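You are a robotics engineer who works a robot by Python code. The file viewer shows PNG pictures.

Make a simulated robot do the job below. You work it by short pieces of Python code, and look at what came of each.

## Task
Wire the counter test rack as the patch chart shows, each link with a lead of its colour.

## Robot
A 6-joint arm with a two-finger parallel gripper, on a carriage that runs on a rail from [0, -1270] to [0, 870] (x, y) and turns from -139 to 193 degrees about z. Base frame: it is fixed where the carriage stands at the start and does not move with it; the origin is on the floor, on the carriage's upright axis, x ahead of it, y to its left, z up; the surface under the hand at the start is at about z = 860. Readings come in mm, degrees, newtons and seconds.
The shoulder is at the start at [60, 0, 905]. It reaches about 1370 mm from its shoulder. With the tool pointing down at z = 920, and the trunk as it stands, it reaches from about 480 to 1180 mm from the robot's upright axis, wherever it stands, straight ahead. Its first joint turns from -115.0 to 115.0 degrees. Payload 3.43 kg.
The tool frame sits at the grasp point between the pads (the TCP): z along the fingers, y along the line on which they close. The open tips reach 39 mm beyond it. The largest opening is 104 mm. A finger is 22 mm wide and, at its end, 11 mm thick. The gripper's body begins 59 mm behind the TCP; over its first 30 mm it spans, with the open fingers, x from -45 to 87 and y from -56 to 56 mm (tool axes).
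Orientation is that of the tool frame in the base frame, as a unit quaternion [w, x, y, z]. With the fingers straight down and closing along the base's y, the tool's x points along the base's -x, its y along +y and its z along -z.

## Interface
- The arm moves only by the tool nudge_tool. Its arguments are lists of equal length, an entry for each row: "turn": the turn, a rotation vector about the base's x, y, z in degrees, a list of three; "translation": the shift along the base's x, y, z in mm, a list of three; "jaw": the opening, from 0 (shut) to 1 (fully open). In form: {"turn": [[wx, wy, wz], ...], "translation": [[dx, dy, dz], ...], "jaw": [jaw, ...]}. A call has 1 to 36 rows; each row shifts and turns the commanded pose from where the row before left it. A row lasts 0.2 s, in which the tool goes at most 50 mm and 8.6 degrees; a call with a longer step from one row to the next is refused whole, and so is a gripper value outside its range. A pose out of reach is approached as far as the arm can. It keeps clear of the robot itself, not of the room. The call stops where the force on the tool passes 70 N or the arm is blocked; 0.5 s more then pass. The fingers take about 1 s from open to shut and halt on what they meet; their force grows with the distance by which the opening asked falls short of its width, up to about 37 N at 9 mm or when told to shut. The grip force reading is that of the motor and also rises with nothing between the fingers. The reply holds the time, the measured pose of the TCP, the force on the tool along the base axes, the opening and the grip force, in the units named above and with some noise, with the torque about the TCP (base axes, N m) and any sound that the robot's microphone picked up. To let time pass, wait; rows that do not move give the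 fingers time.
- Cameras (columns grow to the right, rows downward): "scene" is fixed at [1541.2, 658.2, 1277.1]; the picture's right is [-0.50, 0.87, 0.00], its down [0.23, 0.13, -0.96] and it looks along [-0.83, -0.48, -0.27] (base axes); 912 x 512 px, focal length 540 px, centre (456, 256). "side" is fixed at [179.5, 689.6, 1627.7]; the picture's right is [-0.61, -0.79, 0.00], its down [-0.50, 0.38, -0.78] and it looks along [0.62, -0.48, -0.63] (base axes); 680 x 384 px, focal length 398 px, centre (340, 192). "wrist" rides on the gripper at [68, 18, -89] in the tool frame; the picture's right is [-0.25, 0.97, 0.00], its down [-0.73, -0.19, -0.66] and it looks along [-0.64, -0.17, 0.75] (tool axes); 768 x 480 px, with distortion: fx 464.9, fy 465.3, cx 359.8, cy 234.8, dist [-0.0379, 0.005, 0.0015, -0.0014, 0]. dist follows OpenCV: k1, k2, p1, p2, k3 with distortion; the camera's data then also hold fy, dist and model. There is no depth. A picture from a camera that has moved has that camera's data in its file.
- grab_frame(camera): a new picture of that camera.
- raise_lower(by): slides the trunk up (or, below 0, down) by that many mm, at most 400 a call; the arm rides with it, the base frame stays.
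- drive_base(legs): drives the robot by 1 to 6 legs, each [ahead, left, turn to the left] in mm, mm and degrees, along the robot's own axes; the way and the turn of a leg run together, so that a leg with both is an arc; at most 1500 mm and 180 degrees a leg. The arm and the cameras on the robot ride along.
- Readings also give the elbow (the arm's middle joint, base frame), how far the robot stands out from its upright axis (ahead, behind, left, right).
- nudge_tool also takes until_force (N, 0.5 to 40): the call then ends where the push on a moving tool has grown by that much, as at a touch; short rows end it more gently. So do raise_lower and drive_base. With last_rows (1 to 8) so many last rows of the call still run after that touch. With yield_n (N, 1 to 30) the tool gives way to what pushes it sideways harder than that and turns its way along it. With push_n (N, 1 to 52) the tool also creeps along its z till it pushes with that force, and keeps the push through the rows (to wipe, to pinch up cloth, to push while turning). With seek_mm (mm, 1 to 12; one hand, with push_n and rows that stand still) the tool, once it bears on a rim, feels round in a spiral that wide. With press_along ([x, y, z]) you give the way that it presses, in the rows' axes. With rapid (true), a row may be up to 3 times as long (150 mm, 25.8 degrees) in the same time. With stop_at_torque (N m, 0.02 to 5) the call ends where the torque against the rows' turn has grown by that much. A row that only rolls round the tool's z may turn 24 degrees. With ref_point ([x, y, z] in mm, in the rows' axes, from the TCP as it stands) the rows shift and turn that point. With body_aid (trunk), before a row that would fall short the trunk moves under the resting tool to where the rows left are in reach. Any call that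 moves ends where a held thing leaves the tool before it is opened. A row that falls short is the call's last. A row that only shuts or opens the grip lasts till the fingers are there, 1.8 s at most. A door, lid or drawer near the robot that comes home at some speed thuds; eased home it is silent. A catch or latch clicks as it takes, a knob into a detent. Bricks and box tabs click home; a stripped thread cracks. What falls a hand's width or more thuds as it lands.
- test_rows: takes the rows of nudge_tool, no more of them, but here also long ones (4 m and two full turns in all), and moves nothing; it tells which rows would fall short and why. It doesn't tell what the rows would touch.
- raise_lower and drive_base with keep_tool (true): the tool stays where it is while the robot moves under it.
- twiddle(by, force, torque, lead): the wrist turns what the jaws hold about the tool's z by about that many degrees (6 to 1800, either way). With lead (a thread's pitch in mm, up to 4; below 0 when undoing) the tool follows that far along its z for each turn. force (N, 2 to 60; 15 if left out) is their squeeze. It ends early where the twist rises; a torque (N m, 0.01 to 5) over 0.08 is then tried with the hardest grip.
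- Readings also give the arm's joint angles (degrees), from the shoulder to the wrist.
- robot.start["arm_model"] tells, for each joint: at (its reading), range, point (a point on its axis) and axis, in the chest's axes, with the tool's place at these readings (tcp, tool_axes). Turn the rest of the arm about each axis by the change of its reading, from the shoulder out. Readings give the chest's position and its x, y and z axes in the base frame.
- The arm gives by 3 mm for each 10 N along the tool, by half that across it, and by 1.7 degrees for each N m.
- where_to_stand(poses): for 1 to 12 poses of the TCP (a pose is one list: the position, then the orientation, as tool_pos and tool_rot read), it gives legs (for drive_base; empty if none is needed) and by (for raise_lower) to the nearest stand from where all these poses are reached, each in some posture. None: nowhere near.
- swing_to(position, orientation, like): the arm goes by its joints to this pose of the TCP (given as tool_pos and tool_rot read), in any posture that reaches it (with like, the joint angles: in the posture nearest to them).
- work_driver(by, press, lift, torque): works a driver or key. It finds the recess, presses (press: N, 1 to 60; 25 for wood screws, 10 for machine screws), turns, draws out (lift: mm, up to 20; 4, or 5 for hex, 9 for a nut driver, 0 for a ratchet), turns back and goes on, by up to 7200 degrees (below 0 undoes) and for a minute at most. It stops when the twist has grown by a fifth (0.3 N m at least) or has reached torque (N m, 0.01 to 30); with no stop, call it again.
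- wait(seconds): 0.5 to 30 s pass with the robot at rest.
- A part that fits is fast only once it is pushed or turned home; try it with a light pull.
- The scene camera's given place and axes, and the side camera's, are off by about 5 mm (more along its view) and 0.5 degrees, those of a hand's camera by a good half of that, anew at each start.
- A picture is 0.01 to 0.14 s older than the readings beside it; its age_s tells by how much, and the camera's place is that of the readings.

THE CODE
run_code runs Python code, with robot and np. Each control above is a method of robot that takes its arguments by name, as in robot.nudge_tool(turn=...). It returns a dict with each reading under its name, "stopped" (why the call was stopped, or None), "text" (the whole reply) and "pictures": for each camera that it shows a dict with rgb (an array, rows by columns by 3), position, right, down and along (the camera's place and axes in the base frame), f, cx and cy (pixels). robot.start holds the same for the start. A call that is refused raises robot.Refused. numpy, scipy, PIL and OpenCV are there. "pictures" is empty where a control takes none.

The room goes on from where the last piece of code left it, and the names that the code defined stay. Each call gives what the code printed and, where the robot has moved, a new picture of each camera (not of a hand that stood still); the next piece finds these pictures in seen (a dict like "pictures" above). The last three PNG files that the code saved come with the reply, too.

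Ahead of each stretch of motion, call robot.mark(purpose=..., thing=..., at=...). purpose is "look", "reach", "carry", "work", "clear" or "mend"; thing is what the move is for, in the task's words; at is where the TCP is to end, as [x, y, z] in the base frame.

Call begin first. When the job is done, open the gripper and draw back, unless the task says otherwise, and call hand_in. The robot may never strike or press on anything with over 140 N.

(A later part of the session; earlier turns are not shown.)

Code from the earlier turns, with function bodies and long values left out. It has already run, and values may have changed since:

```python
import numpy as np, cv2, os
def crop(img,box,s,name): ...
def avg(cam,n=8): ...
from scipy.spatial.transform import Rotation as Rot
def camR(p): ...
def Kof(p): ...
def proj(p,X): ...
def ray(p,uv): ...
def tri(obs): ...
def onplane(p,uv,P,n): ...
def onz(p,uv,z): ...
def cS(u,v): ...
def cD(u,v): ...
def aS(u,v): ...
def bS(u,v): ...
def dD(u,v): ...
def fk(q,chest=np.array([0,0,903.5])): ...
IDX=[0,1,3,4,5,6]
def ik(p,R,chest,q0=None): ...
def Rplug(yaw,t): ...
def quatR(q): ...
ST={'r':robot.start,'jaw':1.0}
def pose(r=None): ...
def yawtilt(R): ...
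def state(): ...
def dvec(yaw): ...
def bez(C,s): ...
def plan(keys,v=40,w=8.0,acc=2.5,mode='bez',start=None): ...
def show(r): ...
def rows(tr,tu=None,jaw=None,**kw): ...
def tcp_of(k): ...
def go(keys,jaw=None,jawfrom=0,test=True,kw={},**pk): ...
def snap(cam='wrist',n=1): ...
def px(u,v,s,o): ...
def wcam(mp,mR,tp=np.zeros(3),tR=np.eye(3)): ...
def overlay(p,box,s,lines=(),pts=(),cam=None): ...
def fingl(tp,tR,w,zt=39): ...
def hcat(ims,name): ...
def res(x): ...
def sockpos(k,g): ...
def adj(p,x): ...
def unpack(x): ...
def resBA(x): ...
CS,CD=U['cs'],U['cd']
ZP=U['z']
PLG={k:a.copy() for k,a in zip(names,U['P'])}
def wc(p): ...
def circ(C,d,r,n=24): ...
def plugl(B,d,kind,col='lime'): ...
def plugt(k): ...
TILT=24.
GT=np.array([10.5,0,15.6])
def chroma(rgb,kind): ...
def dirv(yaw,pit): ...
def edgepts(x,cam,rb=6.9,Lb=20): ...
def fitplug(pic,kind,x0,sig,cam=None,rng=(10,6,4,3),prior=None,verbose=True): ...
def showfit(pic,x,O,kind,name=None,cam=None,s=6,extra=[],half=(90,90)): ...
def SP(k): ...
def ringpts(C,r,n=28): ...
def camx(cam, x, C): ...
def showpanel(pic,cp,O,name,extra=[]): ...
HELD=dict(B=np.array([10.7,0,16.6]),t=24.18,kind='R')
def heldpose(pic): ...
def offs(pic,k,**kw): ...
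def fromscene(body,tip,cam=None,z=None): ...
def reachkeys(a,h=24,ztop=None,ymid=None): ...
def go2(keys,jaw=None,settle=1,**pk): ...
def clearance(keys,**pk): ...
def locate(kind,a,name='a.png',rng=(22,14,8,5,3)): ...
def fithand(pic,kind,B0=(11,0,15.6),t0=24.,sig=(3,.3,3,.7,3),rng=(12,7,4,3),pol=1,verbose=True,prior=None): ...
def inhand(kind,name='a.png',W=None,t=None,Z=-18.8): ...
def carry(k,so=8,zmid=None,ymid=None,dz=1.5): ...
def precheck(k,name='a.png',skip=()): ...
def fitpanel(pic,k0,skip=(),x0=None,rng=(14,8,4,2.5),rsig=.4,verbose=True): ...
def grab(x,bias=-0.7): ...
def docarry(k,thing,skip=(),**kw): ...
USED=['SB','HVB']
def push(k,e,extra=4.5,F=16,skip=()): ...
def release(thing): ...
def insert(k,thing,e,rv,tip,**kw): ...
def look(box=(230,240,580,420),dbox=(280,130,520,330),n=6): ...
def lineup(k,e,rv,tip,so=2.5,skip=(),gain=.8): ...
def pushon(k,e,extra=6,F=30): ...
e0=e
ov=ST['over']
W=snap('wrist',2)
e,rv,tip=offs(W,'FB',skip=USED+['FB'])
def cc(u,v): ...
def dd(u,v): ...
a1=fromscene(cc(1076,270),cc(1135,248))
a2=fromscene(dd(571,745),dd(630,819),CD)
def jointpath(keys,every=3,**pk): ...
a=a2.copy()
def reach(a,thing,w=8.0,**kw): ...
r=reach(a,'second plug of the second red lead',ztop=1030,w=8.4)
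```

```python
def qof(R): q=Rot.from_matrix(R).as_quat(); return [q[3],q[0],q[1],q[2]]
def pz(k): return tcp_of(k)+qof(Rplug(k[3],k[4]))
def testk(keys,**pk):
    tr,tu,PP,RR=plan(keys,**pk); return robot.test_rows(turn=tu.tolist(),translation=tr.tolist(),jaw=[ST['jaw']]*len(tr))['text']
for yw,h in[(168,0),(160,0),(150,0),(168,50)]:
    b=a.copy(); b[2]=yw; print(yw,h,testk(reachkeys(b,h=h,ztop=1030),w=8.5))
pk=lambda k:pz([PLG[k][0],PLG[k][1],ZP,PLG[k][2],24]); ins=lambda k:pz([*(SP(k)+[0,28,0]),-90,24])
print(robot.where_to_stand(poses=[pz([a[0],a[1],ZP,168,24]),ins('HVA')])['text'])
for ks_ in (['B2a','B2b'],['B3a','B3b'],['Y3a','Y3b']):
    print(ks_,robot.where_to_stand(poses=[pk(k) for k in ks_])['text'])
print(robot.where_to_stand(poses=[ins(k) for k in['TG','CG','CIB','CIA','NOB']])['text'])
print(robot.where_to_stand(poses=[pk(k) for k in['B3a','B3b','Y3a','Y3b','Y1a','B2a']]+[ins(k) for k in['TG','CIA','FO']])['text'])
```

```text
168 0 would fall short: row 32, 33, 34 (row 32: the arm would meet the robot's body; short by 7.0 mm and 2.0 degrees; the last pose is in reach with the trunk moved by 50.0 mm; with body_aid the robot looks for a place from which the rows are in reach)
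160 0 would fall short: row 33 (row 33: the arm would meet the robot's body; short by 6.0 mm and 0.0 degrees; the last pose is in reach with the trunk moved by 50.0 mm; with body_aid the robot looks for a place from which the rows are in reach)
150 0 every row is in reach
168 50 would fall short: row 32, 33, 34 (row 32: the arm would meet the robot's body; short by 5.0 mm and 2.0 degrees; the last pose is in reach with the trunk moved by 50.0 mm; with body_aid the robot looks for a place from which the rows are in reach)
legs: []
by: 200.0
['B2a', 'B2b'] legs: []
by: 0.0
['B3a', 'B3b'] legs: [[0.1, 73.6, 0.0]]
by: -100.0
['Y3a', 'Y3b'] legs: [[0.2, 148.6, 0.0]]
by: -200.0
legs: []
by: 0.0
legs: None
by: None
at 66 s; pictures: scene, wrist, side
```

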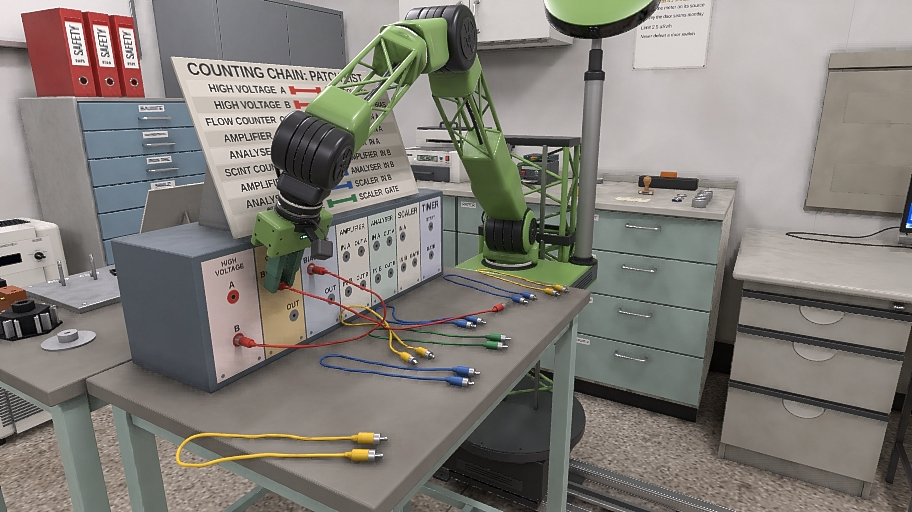

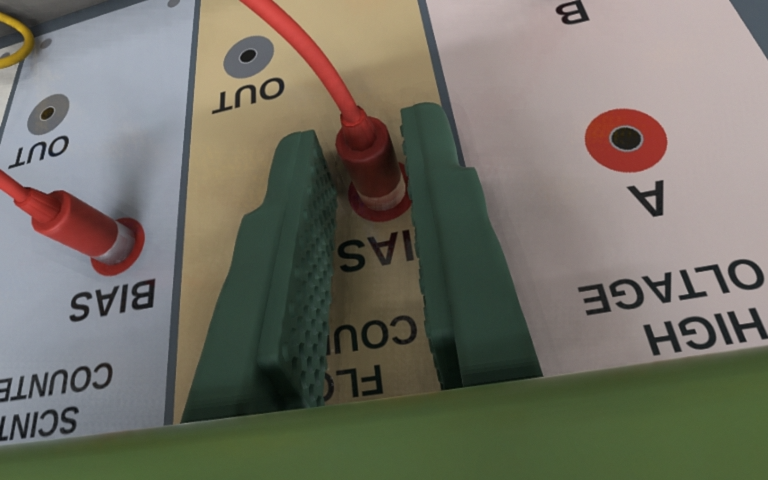

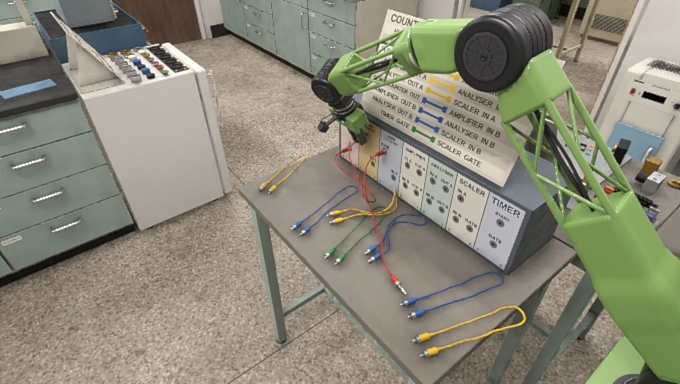

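```python
robot.mark(purpose='clear',thing='red plug in FLOW COUNTER BIAS',at=(pose()[0]+[0,0,90]).round(1).tolist())
r=robot.raise_lower(by=90,until_force=6); ST['r']=r; show(r); print(r['chest position'])
g=state(); e_=np.r_[a[:2]-5*dvec(a[2])[:2],ZP+24,a[2],TILT]
ks=[np.r_[g[0]-20,g[1]+130,g[2],g[3]+.08*(a[2]-g[3]),TILT],np.r_[(g[0]+3*e_[0])/4,210,1030,a[2]-.2*(a[2]-g[3]),TILT],np.r_[e_[:2]-10*dvec(a[2])[:2],e_[2]+60,a[2],TILT],e_]
k2=[k.copy() for k in ks]; k2[-1][2]=ZP-3; k2[-1][3]=172
print(testk(ks,w=8.4)); print(testk(k2,w=8.5))
```

```text
t 72.6 stopped None G [ 965.29   15.91 1086.05  -90.18   24.42] F [0.1, 0.0, -0.1] M [0.01, 0.01, -0.02] grip 21.3 0.0
[0.4, 0.1, 993.1]
every row is in reach
every row is in reach
at 73 s; pictures: scene, wrist, side
```

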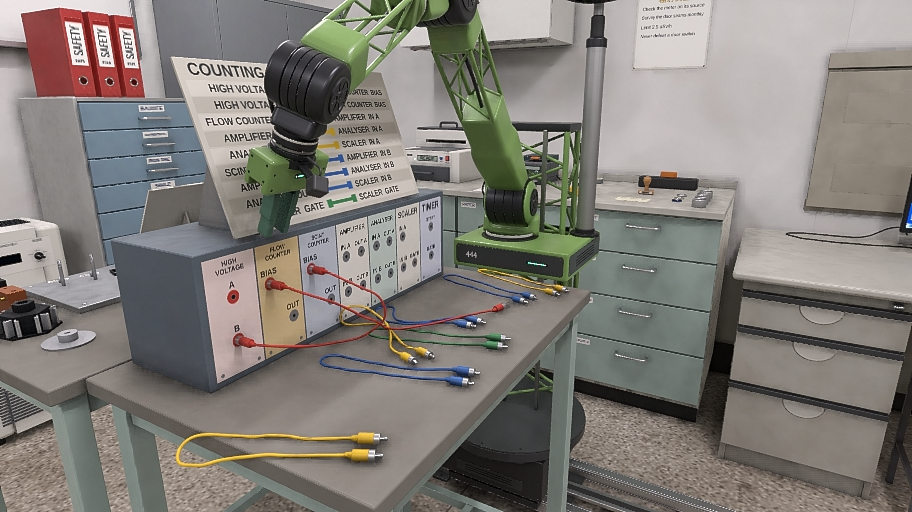

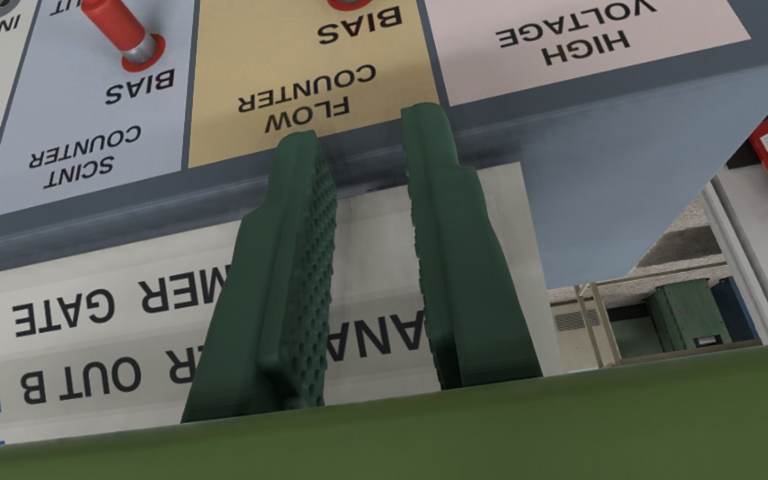

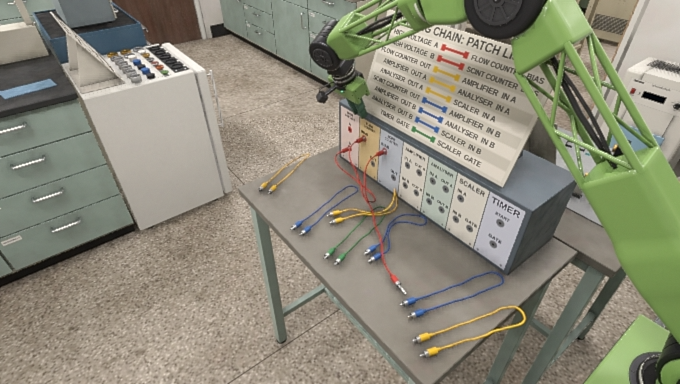

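```python
HP=np.array([(11,22,24),(-11,22,24),(11,-22,24),(-11,-22,24),(-45,31,-67),(-45,-31,-67),(-24,56,-59),(-24,-56,-59),(24,56,-59),(24,-56,-59),(90,33,-75),(90,3,-75),(90,33,-110),(90,3,-110)],float)
def miny(keys,**pk):
    tr,tu,PP,RR=plan(keys,**pk); return np.array([min((p+R.apply(HP))[:,1].min(),(p+R.apply([0,0,-214]))[1]-75) for p,R in zip(PP,RR)])
m=miny(ks,w=8.4); print(m.round(0))
assert m.min()>=m[0]-.5
robot.mark(purpose='reach',thing='second plug of the second red lead',at=tcp_of([a[0],a[1],ZP,a[2],TILT]))
r=go2(ks,w=8.4); print(r['joint angles'])
W,x=locate('R',a)
```

```text
[ -7.   0.  15.  32.  44.  54.  59.  63.  66.  70.  74.  73.  67.  60.  54.  47.  41.  36.  32.  28.  26.  26.  26.  29.  33.  38.  45.  53.  62.  73.  84.
  97. 109. 116. 116.]
34 rows; test: every row is in reach
t 79.9 stopped None G [597.73 209.03 889.47 167.9   24.16] F [0.4, 0.1, -0.3] M [0.0, 0.02, 0.03] grip 21.3 0.1
    ["joints allow a turn about the tool's z of: [330.0, 0.0]"]
[-17.2, 36.4, 0.0, 123.5, 17.4, 42.7, -165.8]
fit [593.68 208.43 866.08 168.33   2.42] sd [0.41 0.16 0.38 0.27 0.35] n 52 of 52 med res 0.21
at 80 s; pictures: scene, wrist, side, a.png
```

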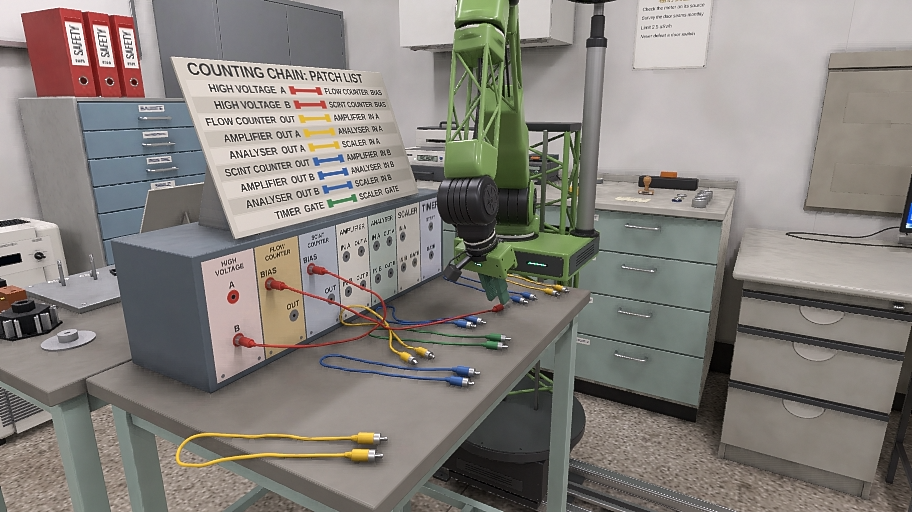

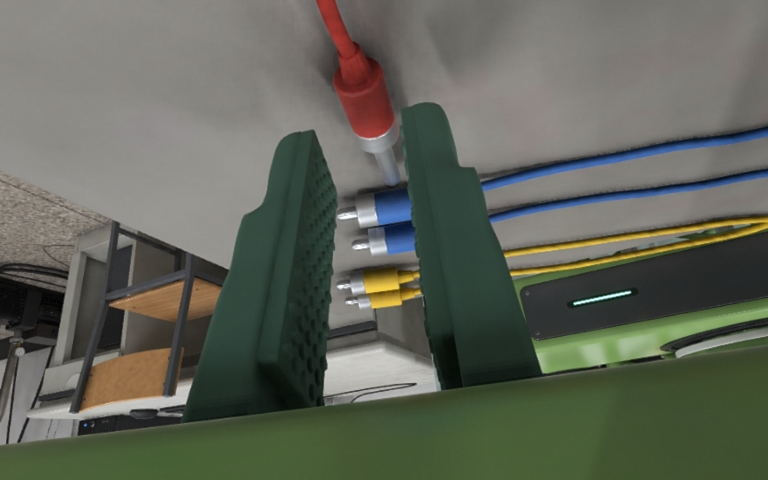

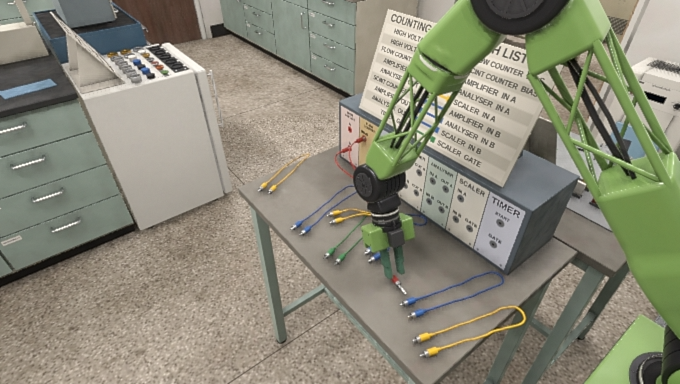

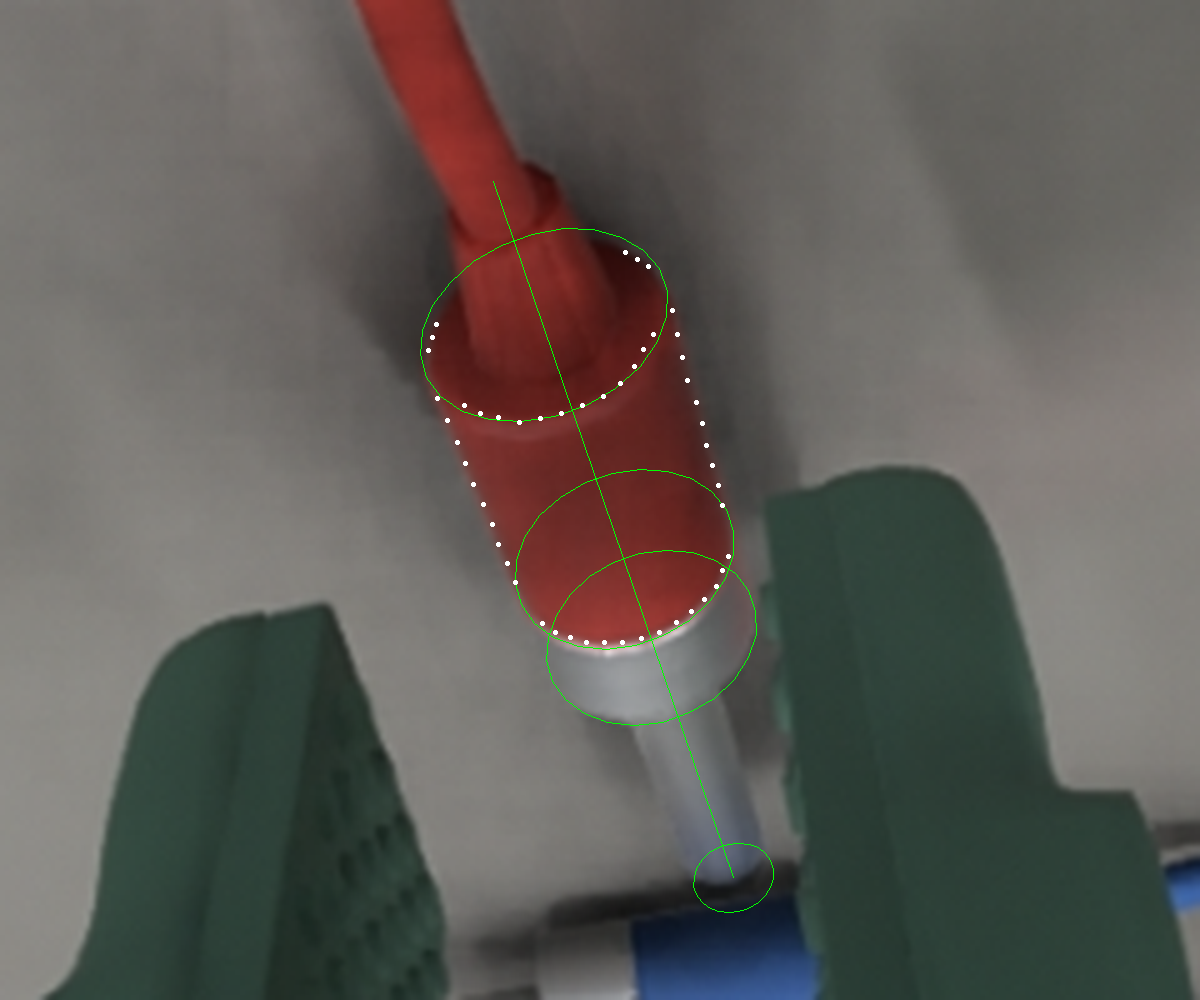

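```python
x[3]=168.0
r=grab(x); print(r['joint angles']); W=inhand('R'); print(HELD['B'],HELD['t'],HELD['d'])
```

```text
t 83.2 stopped None G [593.94 209.8  868.47 168.23  24.15] F [0.1, -0.2, 2.8] M [0.02, 0.06, 0.0] grip 14.2 37.0
    ["joints allow a turn about the tool's z of: [340.0, 0.0]", 'a touch in row 8; it went on from row 11']
[-17.3, 38.1, 0.0, 124.3, 18.1, 40.4, -167.1]
hand fit: lat -0.10 d -4.82 Z -18.73 yaw 0.46 t 24.39 sd [0.14 0.59 0.58 0.39 1.01] n 25 res 0.37
hand fit: lat -0.06 d -4.43 Z -18.96 yaw 0.14 t 24.23 sd [0.06 0.24 0.15 0.26 0.21] n 25 res 0.45
[11.58  0.05 15.6 ] 24.231581243832693 -4.233747728333911
at 83 s; pictures: scene, wrist, side, a.png
```

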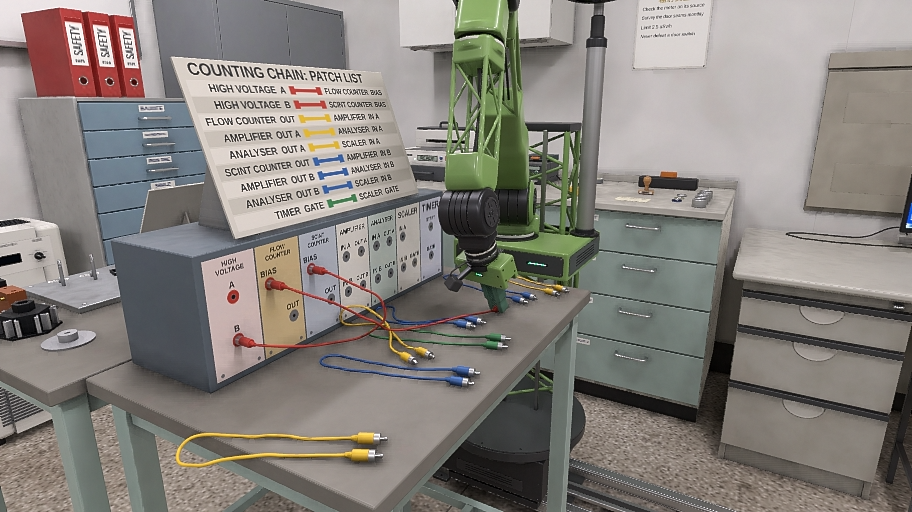

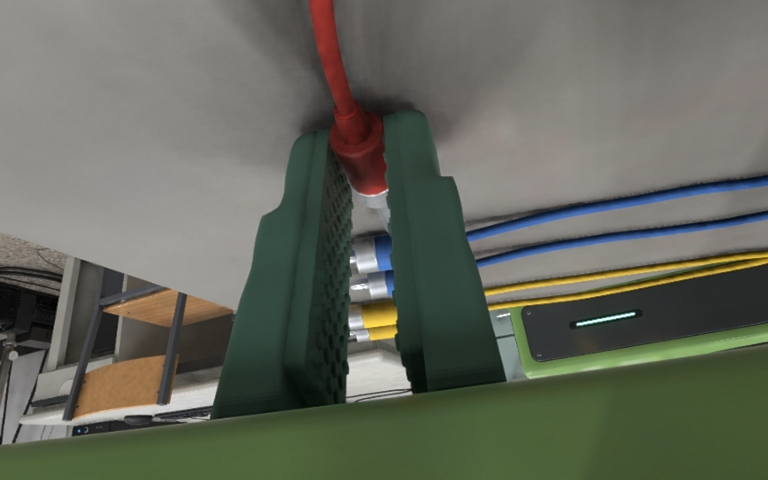

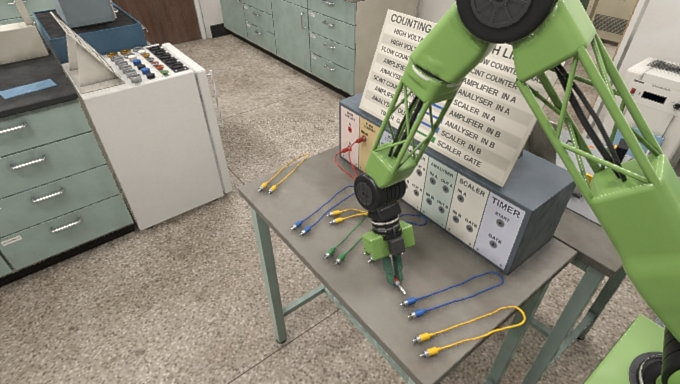

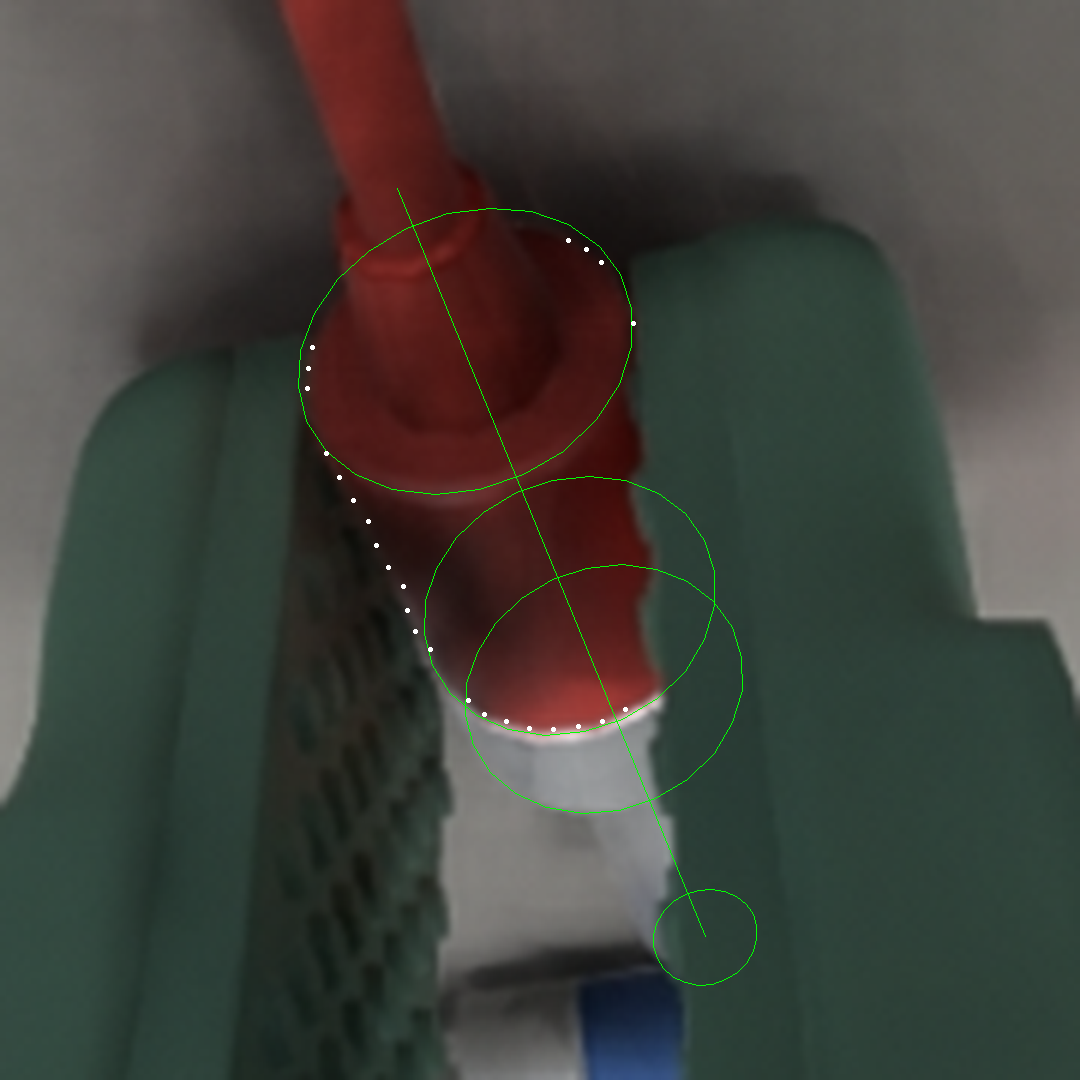

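```python
g=state(); end=carry('HVA',dz=2.5)[-1]; t=end[4]
ks=[np.r_[g[0]+25,g[1],1000,g[3]-8,g[4]],np.r_[880,270,1060,40,t],np.r_[end[0]+10,170,1025,-85,t],np.r_[end[0],end[1]+45,end[2]+6,-90,t],end]
print(miny(ks,w=8.4).round(0))
robot.mark(purpose='carry',thing='red plug to HIGH VOLTAGE A',at=tcp_of(end))
r=go2(ks,w=8.45,settle=2); print(end)
W,e,rv,tip=precheck('HVA',skip=USED)
```

```text
[117. 116. 112. 103.  95.  87.  80.  73.  68.  64.  61.  60.  60.  61.  64.  68.  73.  79.  86.  93. 101. 109. 117. 124. 130. 127. 124. 122. 119. 116. 108.
  97.  82.  58.  36.  28.]
34 rows; test: every row is in reach
t 91.1 stopped None G [1036.09   48.62  996.37  -90.1    24.08] F [-0.3, 0.3, -0.1] M [-0.05, -0.02, -0.01] grip 14.2 37.0
    ['mean force: [0.29, 0.05, -0.06]', "joints allow a turn about the tool's z of: [60.0, -280.0]"]
[1036.36   51.13  996.79  -90.     24.23]
panel [-0.43  0.28  1.77 -0.01  0.03  0.04] sd [0.08 0.3  0.16] HVA:10/0.14 FO:28/0.13 s0-:14/0.12 s1-:14/0.13 s1+:14/0.12 s2+:14/0.13
tip to socket [-0.05 -6.22 -0.17] turn [-0.16 -0.    0.13]
cam in tool [ 67.3   17.38 -87.71]
at 91 s; pictures: scene, wrist, side, a.png, b.png
```

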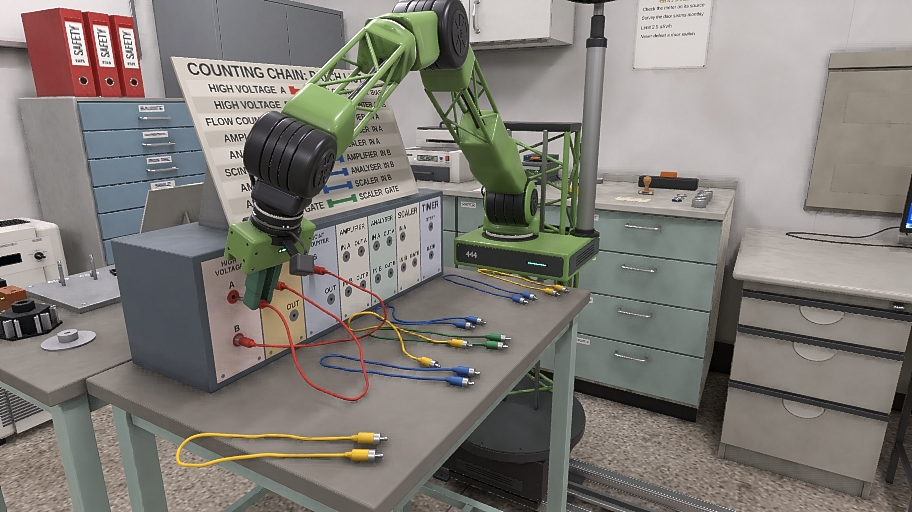

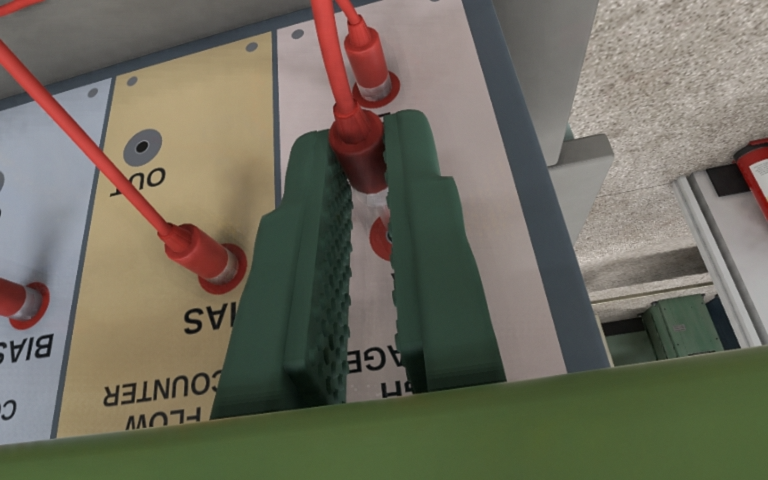

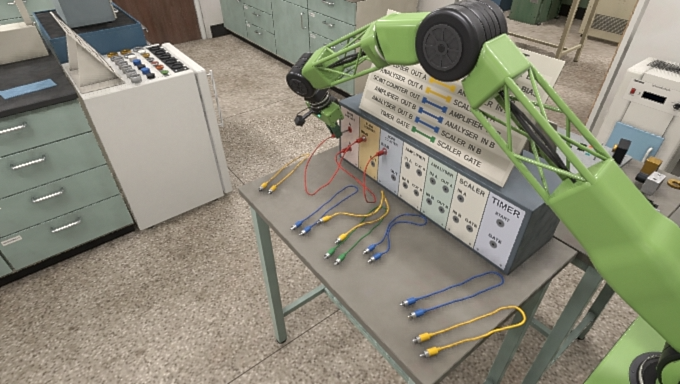

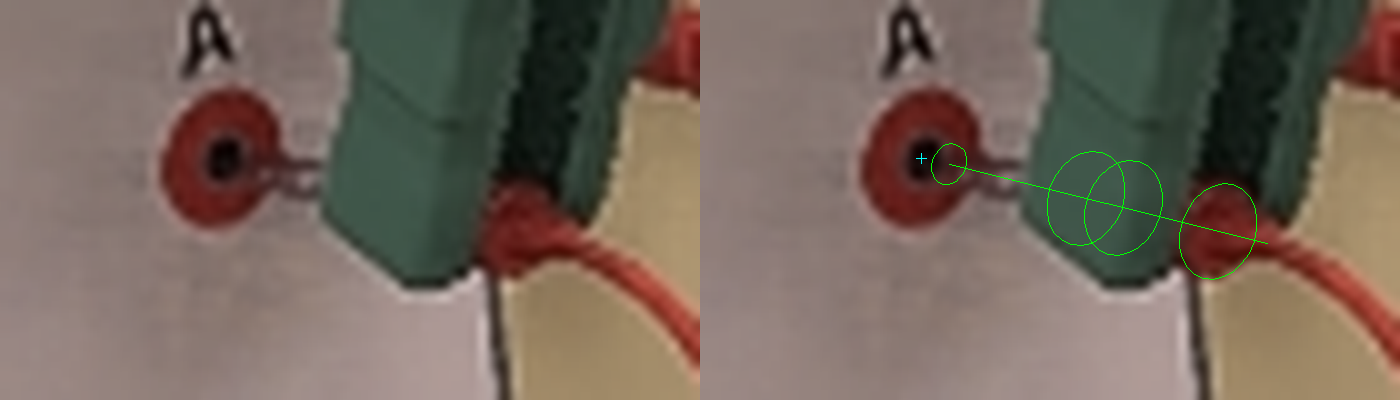

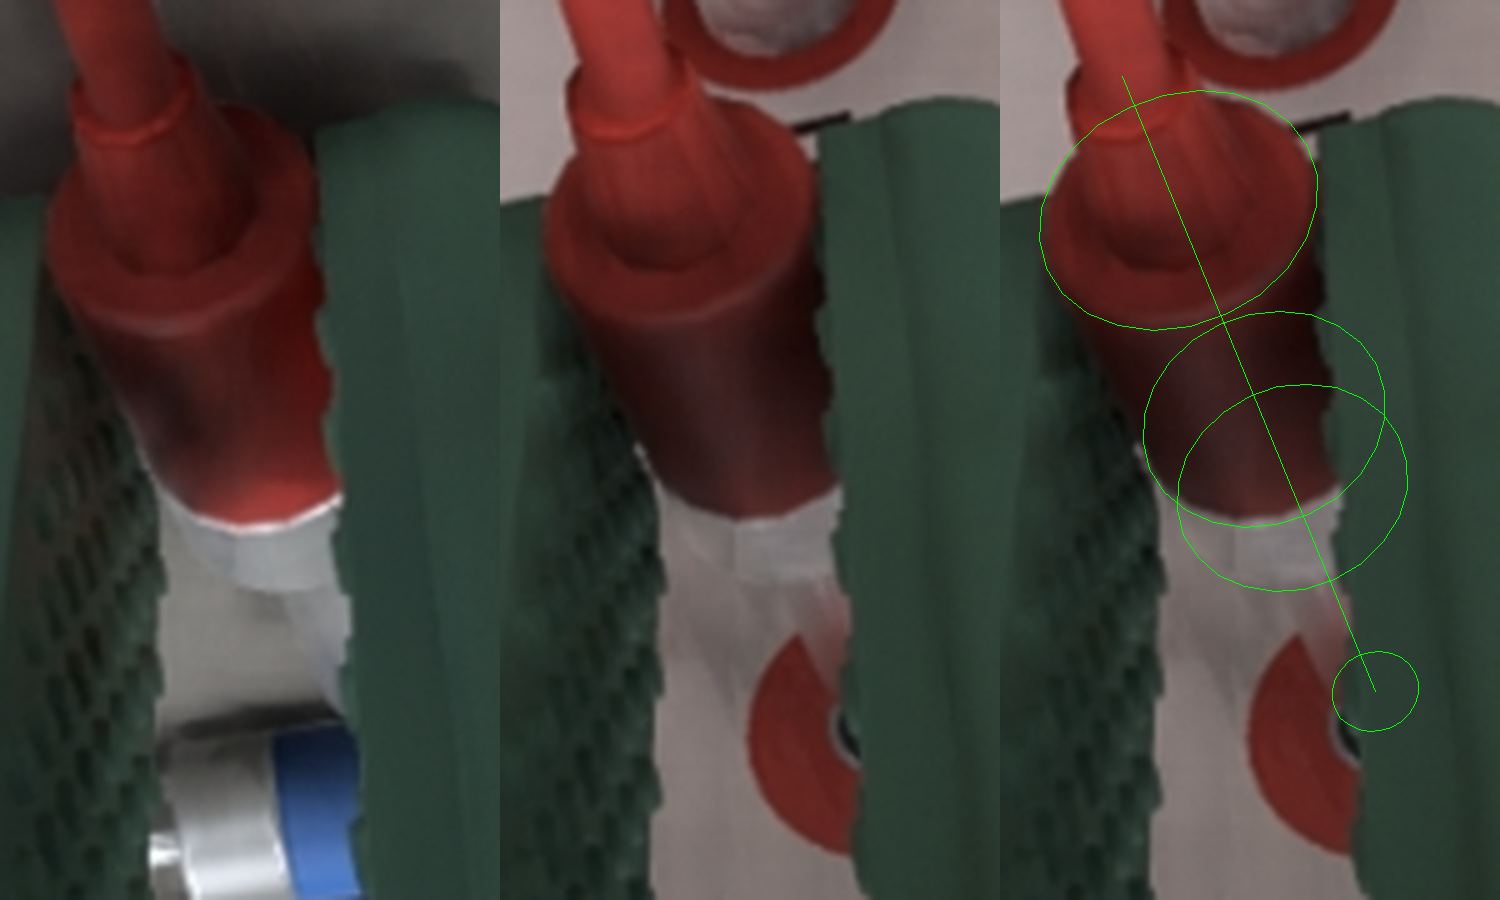

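```python
robot.mark(purpose='work',thing='red plug into HIGH VOLTAGE A',at=(pose()[0]+e+[0,-30,0]).round(1).tolist())
W,e=push('HVA',e,extra=8,F=28,skip=USED+['HVA'])
S,D=look()
```

```text
t 94.4 stopped None G [1036.92   13.48  996.5   -89.98   23.59] F [0.5, 15.7, 1.0] M [0.29, 0.03, 0.0] grip 14.2 37.5
    ["joints allow a turn about the tool's z of: [60.0, -280.0]", 'heard: snap']
panel [ 0.13  1.18  1.89  0.08 -0.09 -0.02] sd [0.58 0.75 0.53] FO:28/0.12 s1-:14/0.01 s2+:14/0.12
tip to socket [-0.45 29.82  0.32] turn [-0.56  0.   -0.04]
overshoot 8.17847059890427
at 94 s; pictures: scene, wrist, side, b.png, c.png, d.png
```

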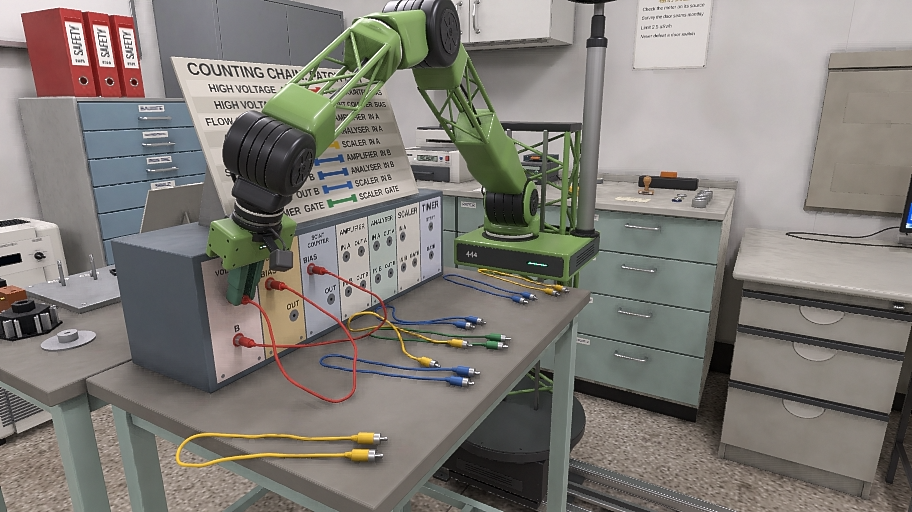

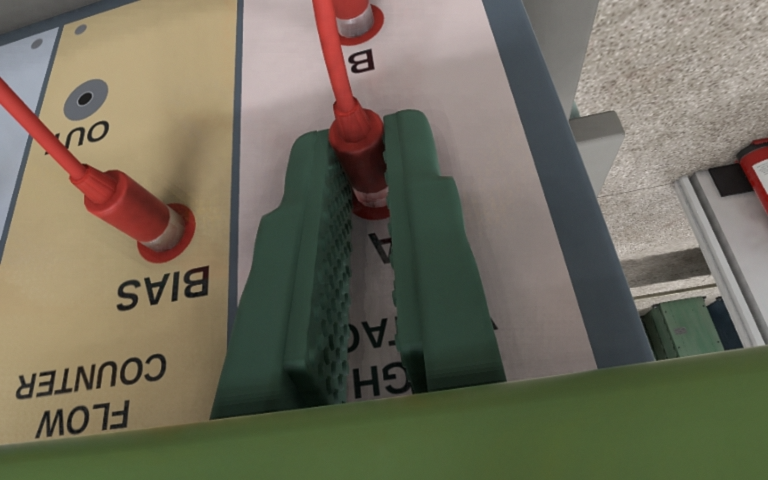

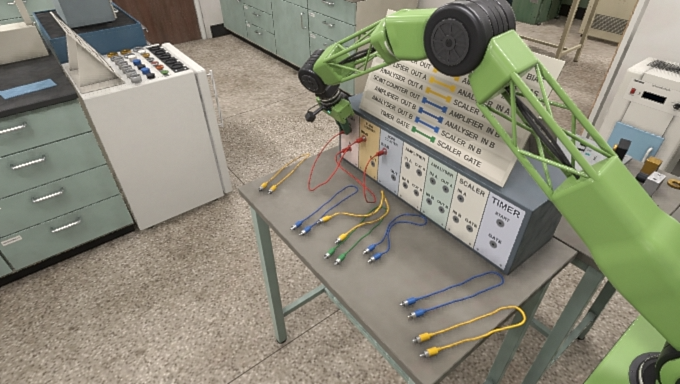

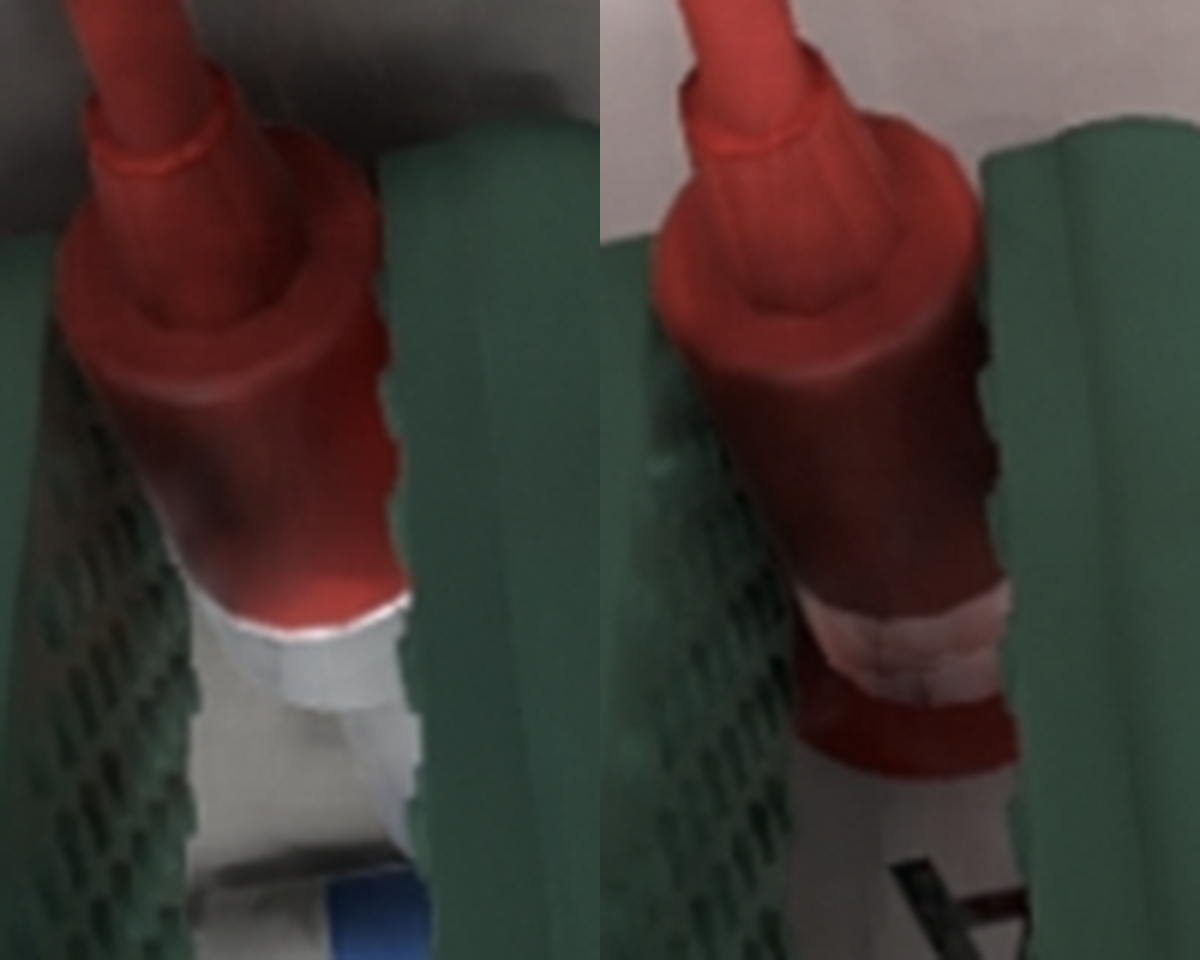

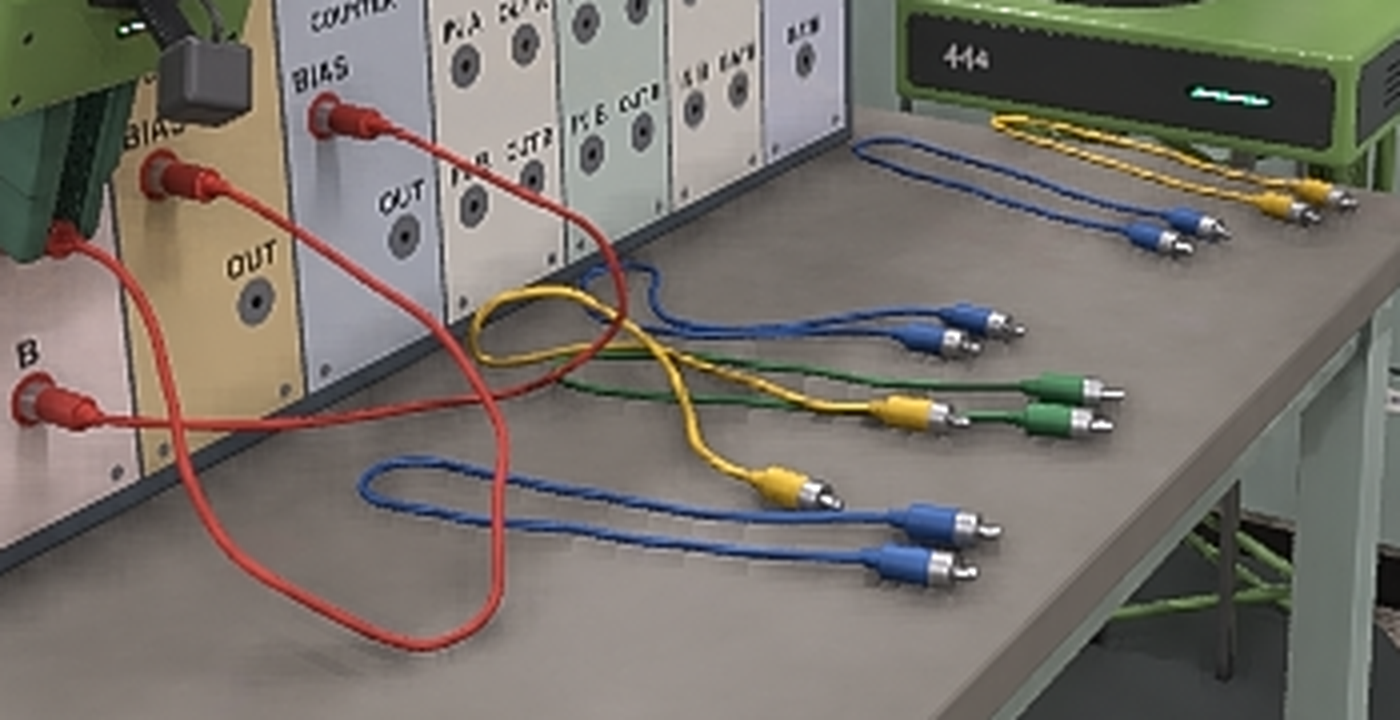

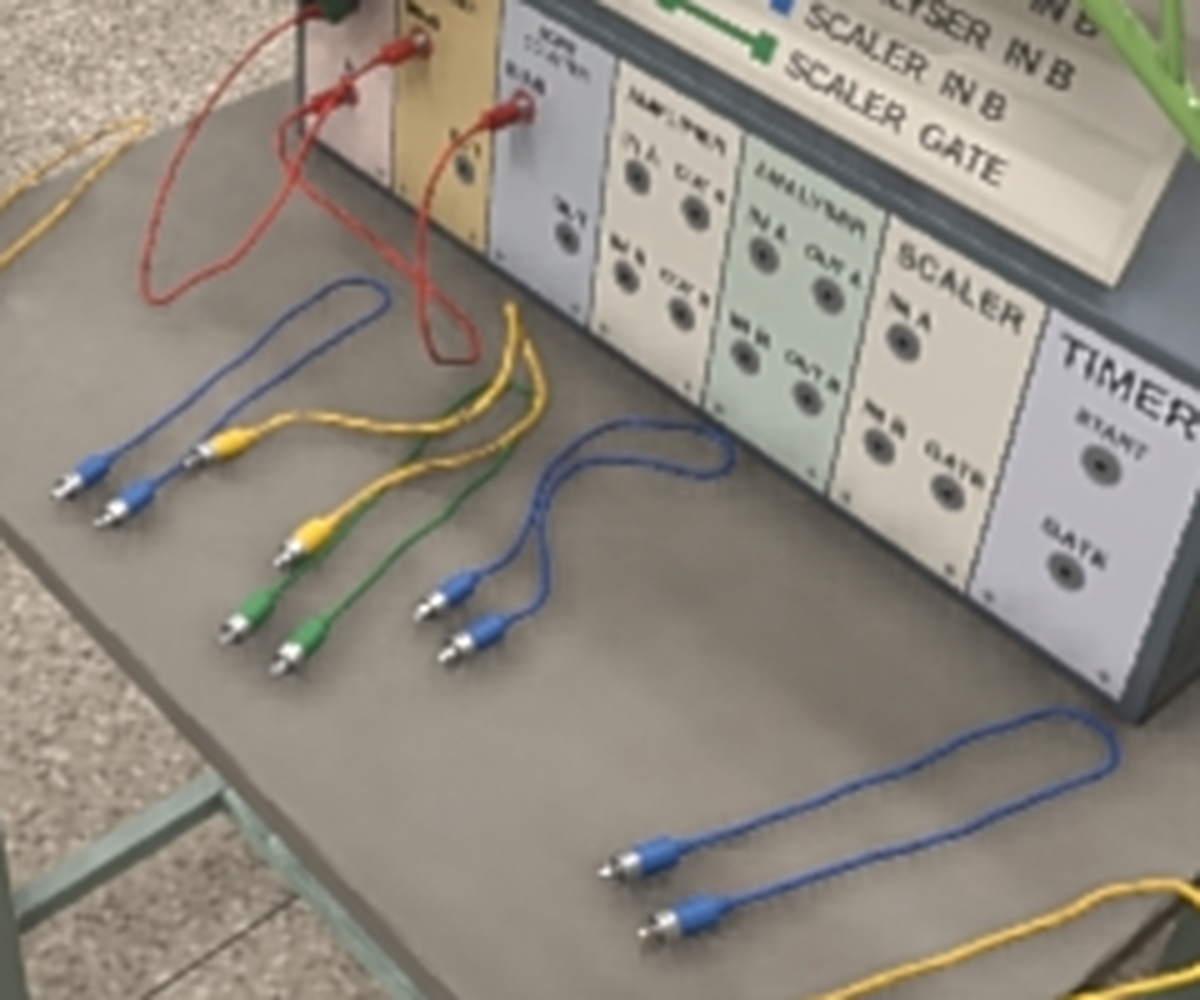

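```python
USED.append('HVA')
def both(b1,t1,b2,t2):
    a1=fromscene(cc(*b1),cc(*t1)); a2=fromscene(dd(*b2),dd(*t2),CD); X,er=tri([(CS,cc(*b1)),(CD,dd(*b2))]); print(a1,a2,'z',X[2].round(1),er)
    dy=(a1[2]-a2[2]+180)%360-180
    return np.r_[(a1[:2]+a2[:2])/2,a2[2]+.35*dy]
a=both((927,339),(982,347),(459,588),(417,618)); b=both((968,319),(1027,331),(486,631),(440,660)); print(a,b)
print(miny(reachkeys(a,ztop=1030)).round(0))
release('red plug in HIGH VOLTAGE A')
r=reach(a,'first plug of a blue lead',ztop=1030)
W,x=locate('B',a)
```

```text
[698.59 179.33  99.23] [696.3  176.08  94.48] z 865.5 [0.59, 0.43]
[665.68 184.54  91.38] [664.52 185.09  90.28] z 865.4 [0.15, 0.11]
[697.45 177.71  96.15] [665.1  184.82  90.67]
[-10.  -7.   7.  26.  40.  51.  60.  64.  68.  71.  75.  79.  77.  71.  64.  57.  50.  44.  37.  31.  26.  22.  18.  15.  13.  12.  13.  14.]
t 95.4 stopped None G [1036.08   14.19  995.07  -90.2    24.16] F [-0.4, -0.4, -0.6] M [0.01, 0.06, 0.02] grip 21.3 0.1
    ["joints allow a turn about the tool's z of: [60.0, -280.0]"]
27 rows; test: every row is in reach
t 101.2 stopped None G [697.03 171.23 889.49  96.42  23.85] F [-0.4, 0.1, 1.0] M [0.0, -0.02, 0.02] grip 21.3 0.1
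    ["joints allow a turn about the tool's z of: [310.0, -30.0]"]
cmd [697.98 172.74 889.85  96.15  24.  ]
fit [698.   178.63 866.22  93.89   0.4 ] sd [0.06 0.41 0.35 0.27 0.33] n 52 of 52 med res 0.225
at 101 s; pictures: scene, wrist, side, a.png
```

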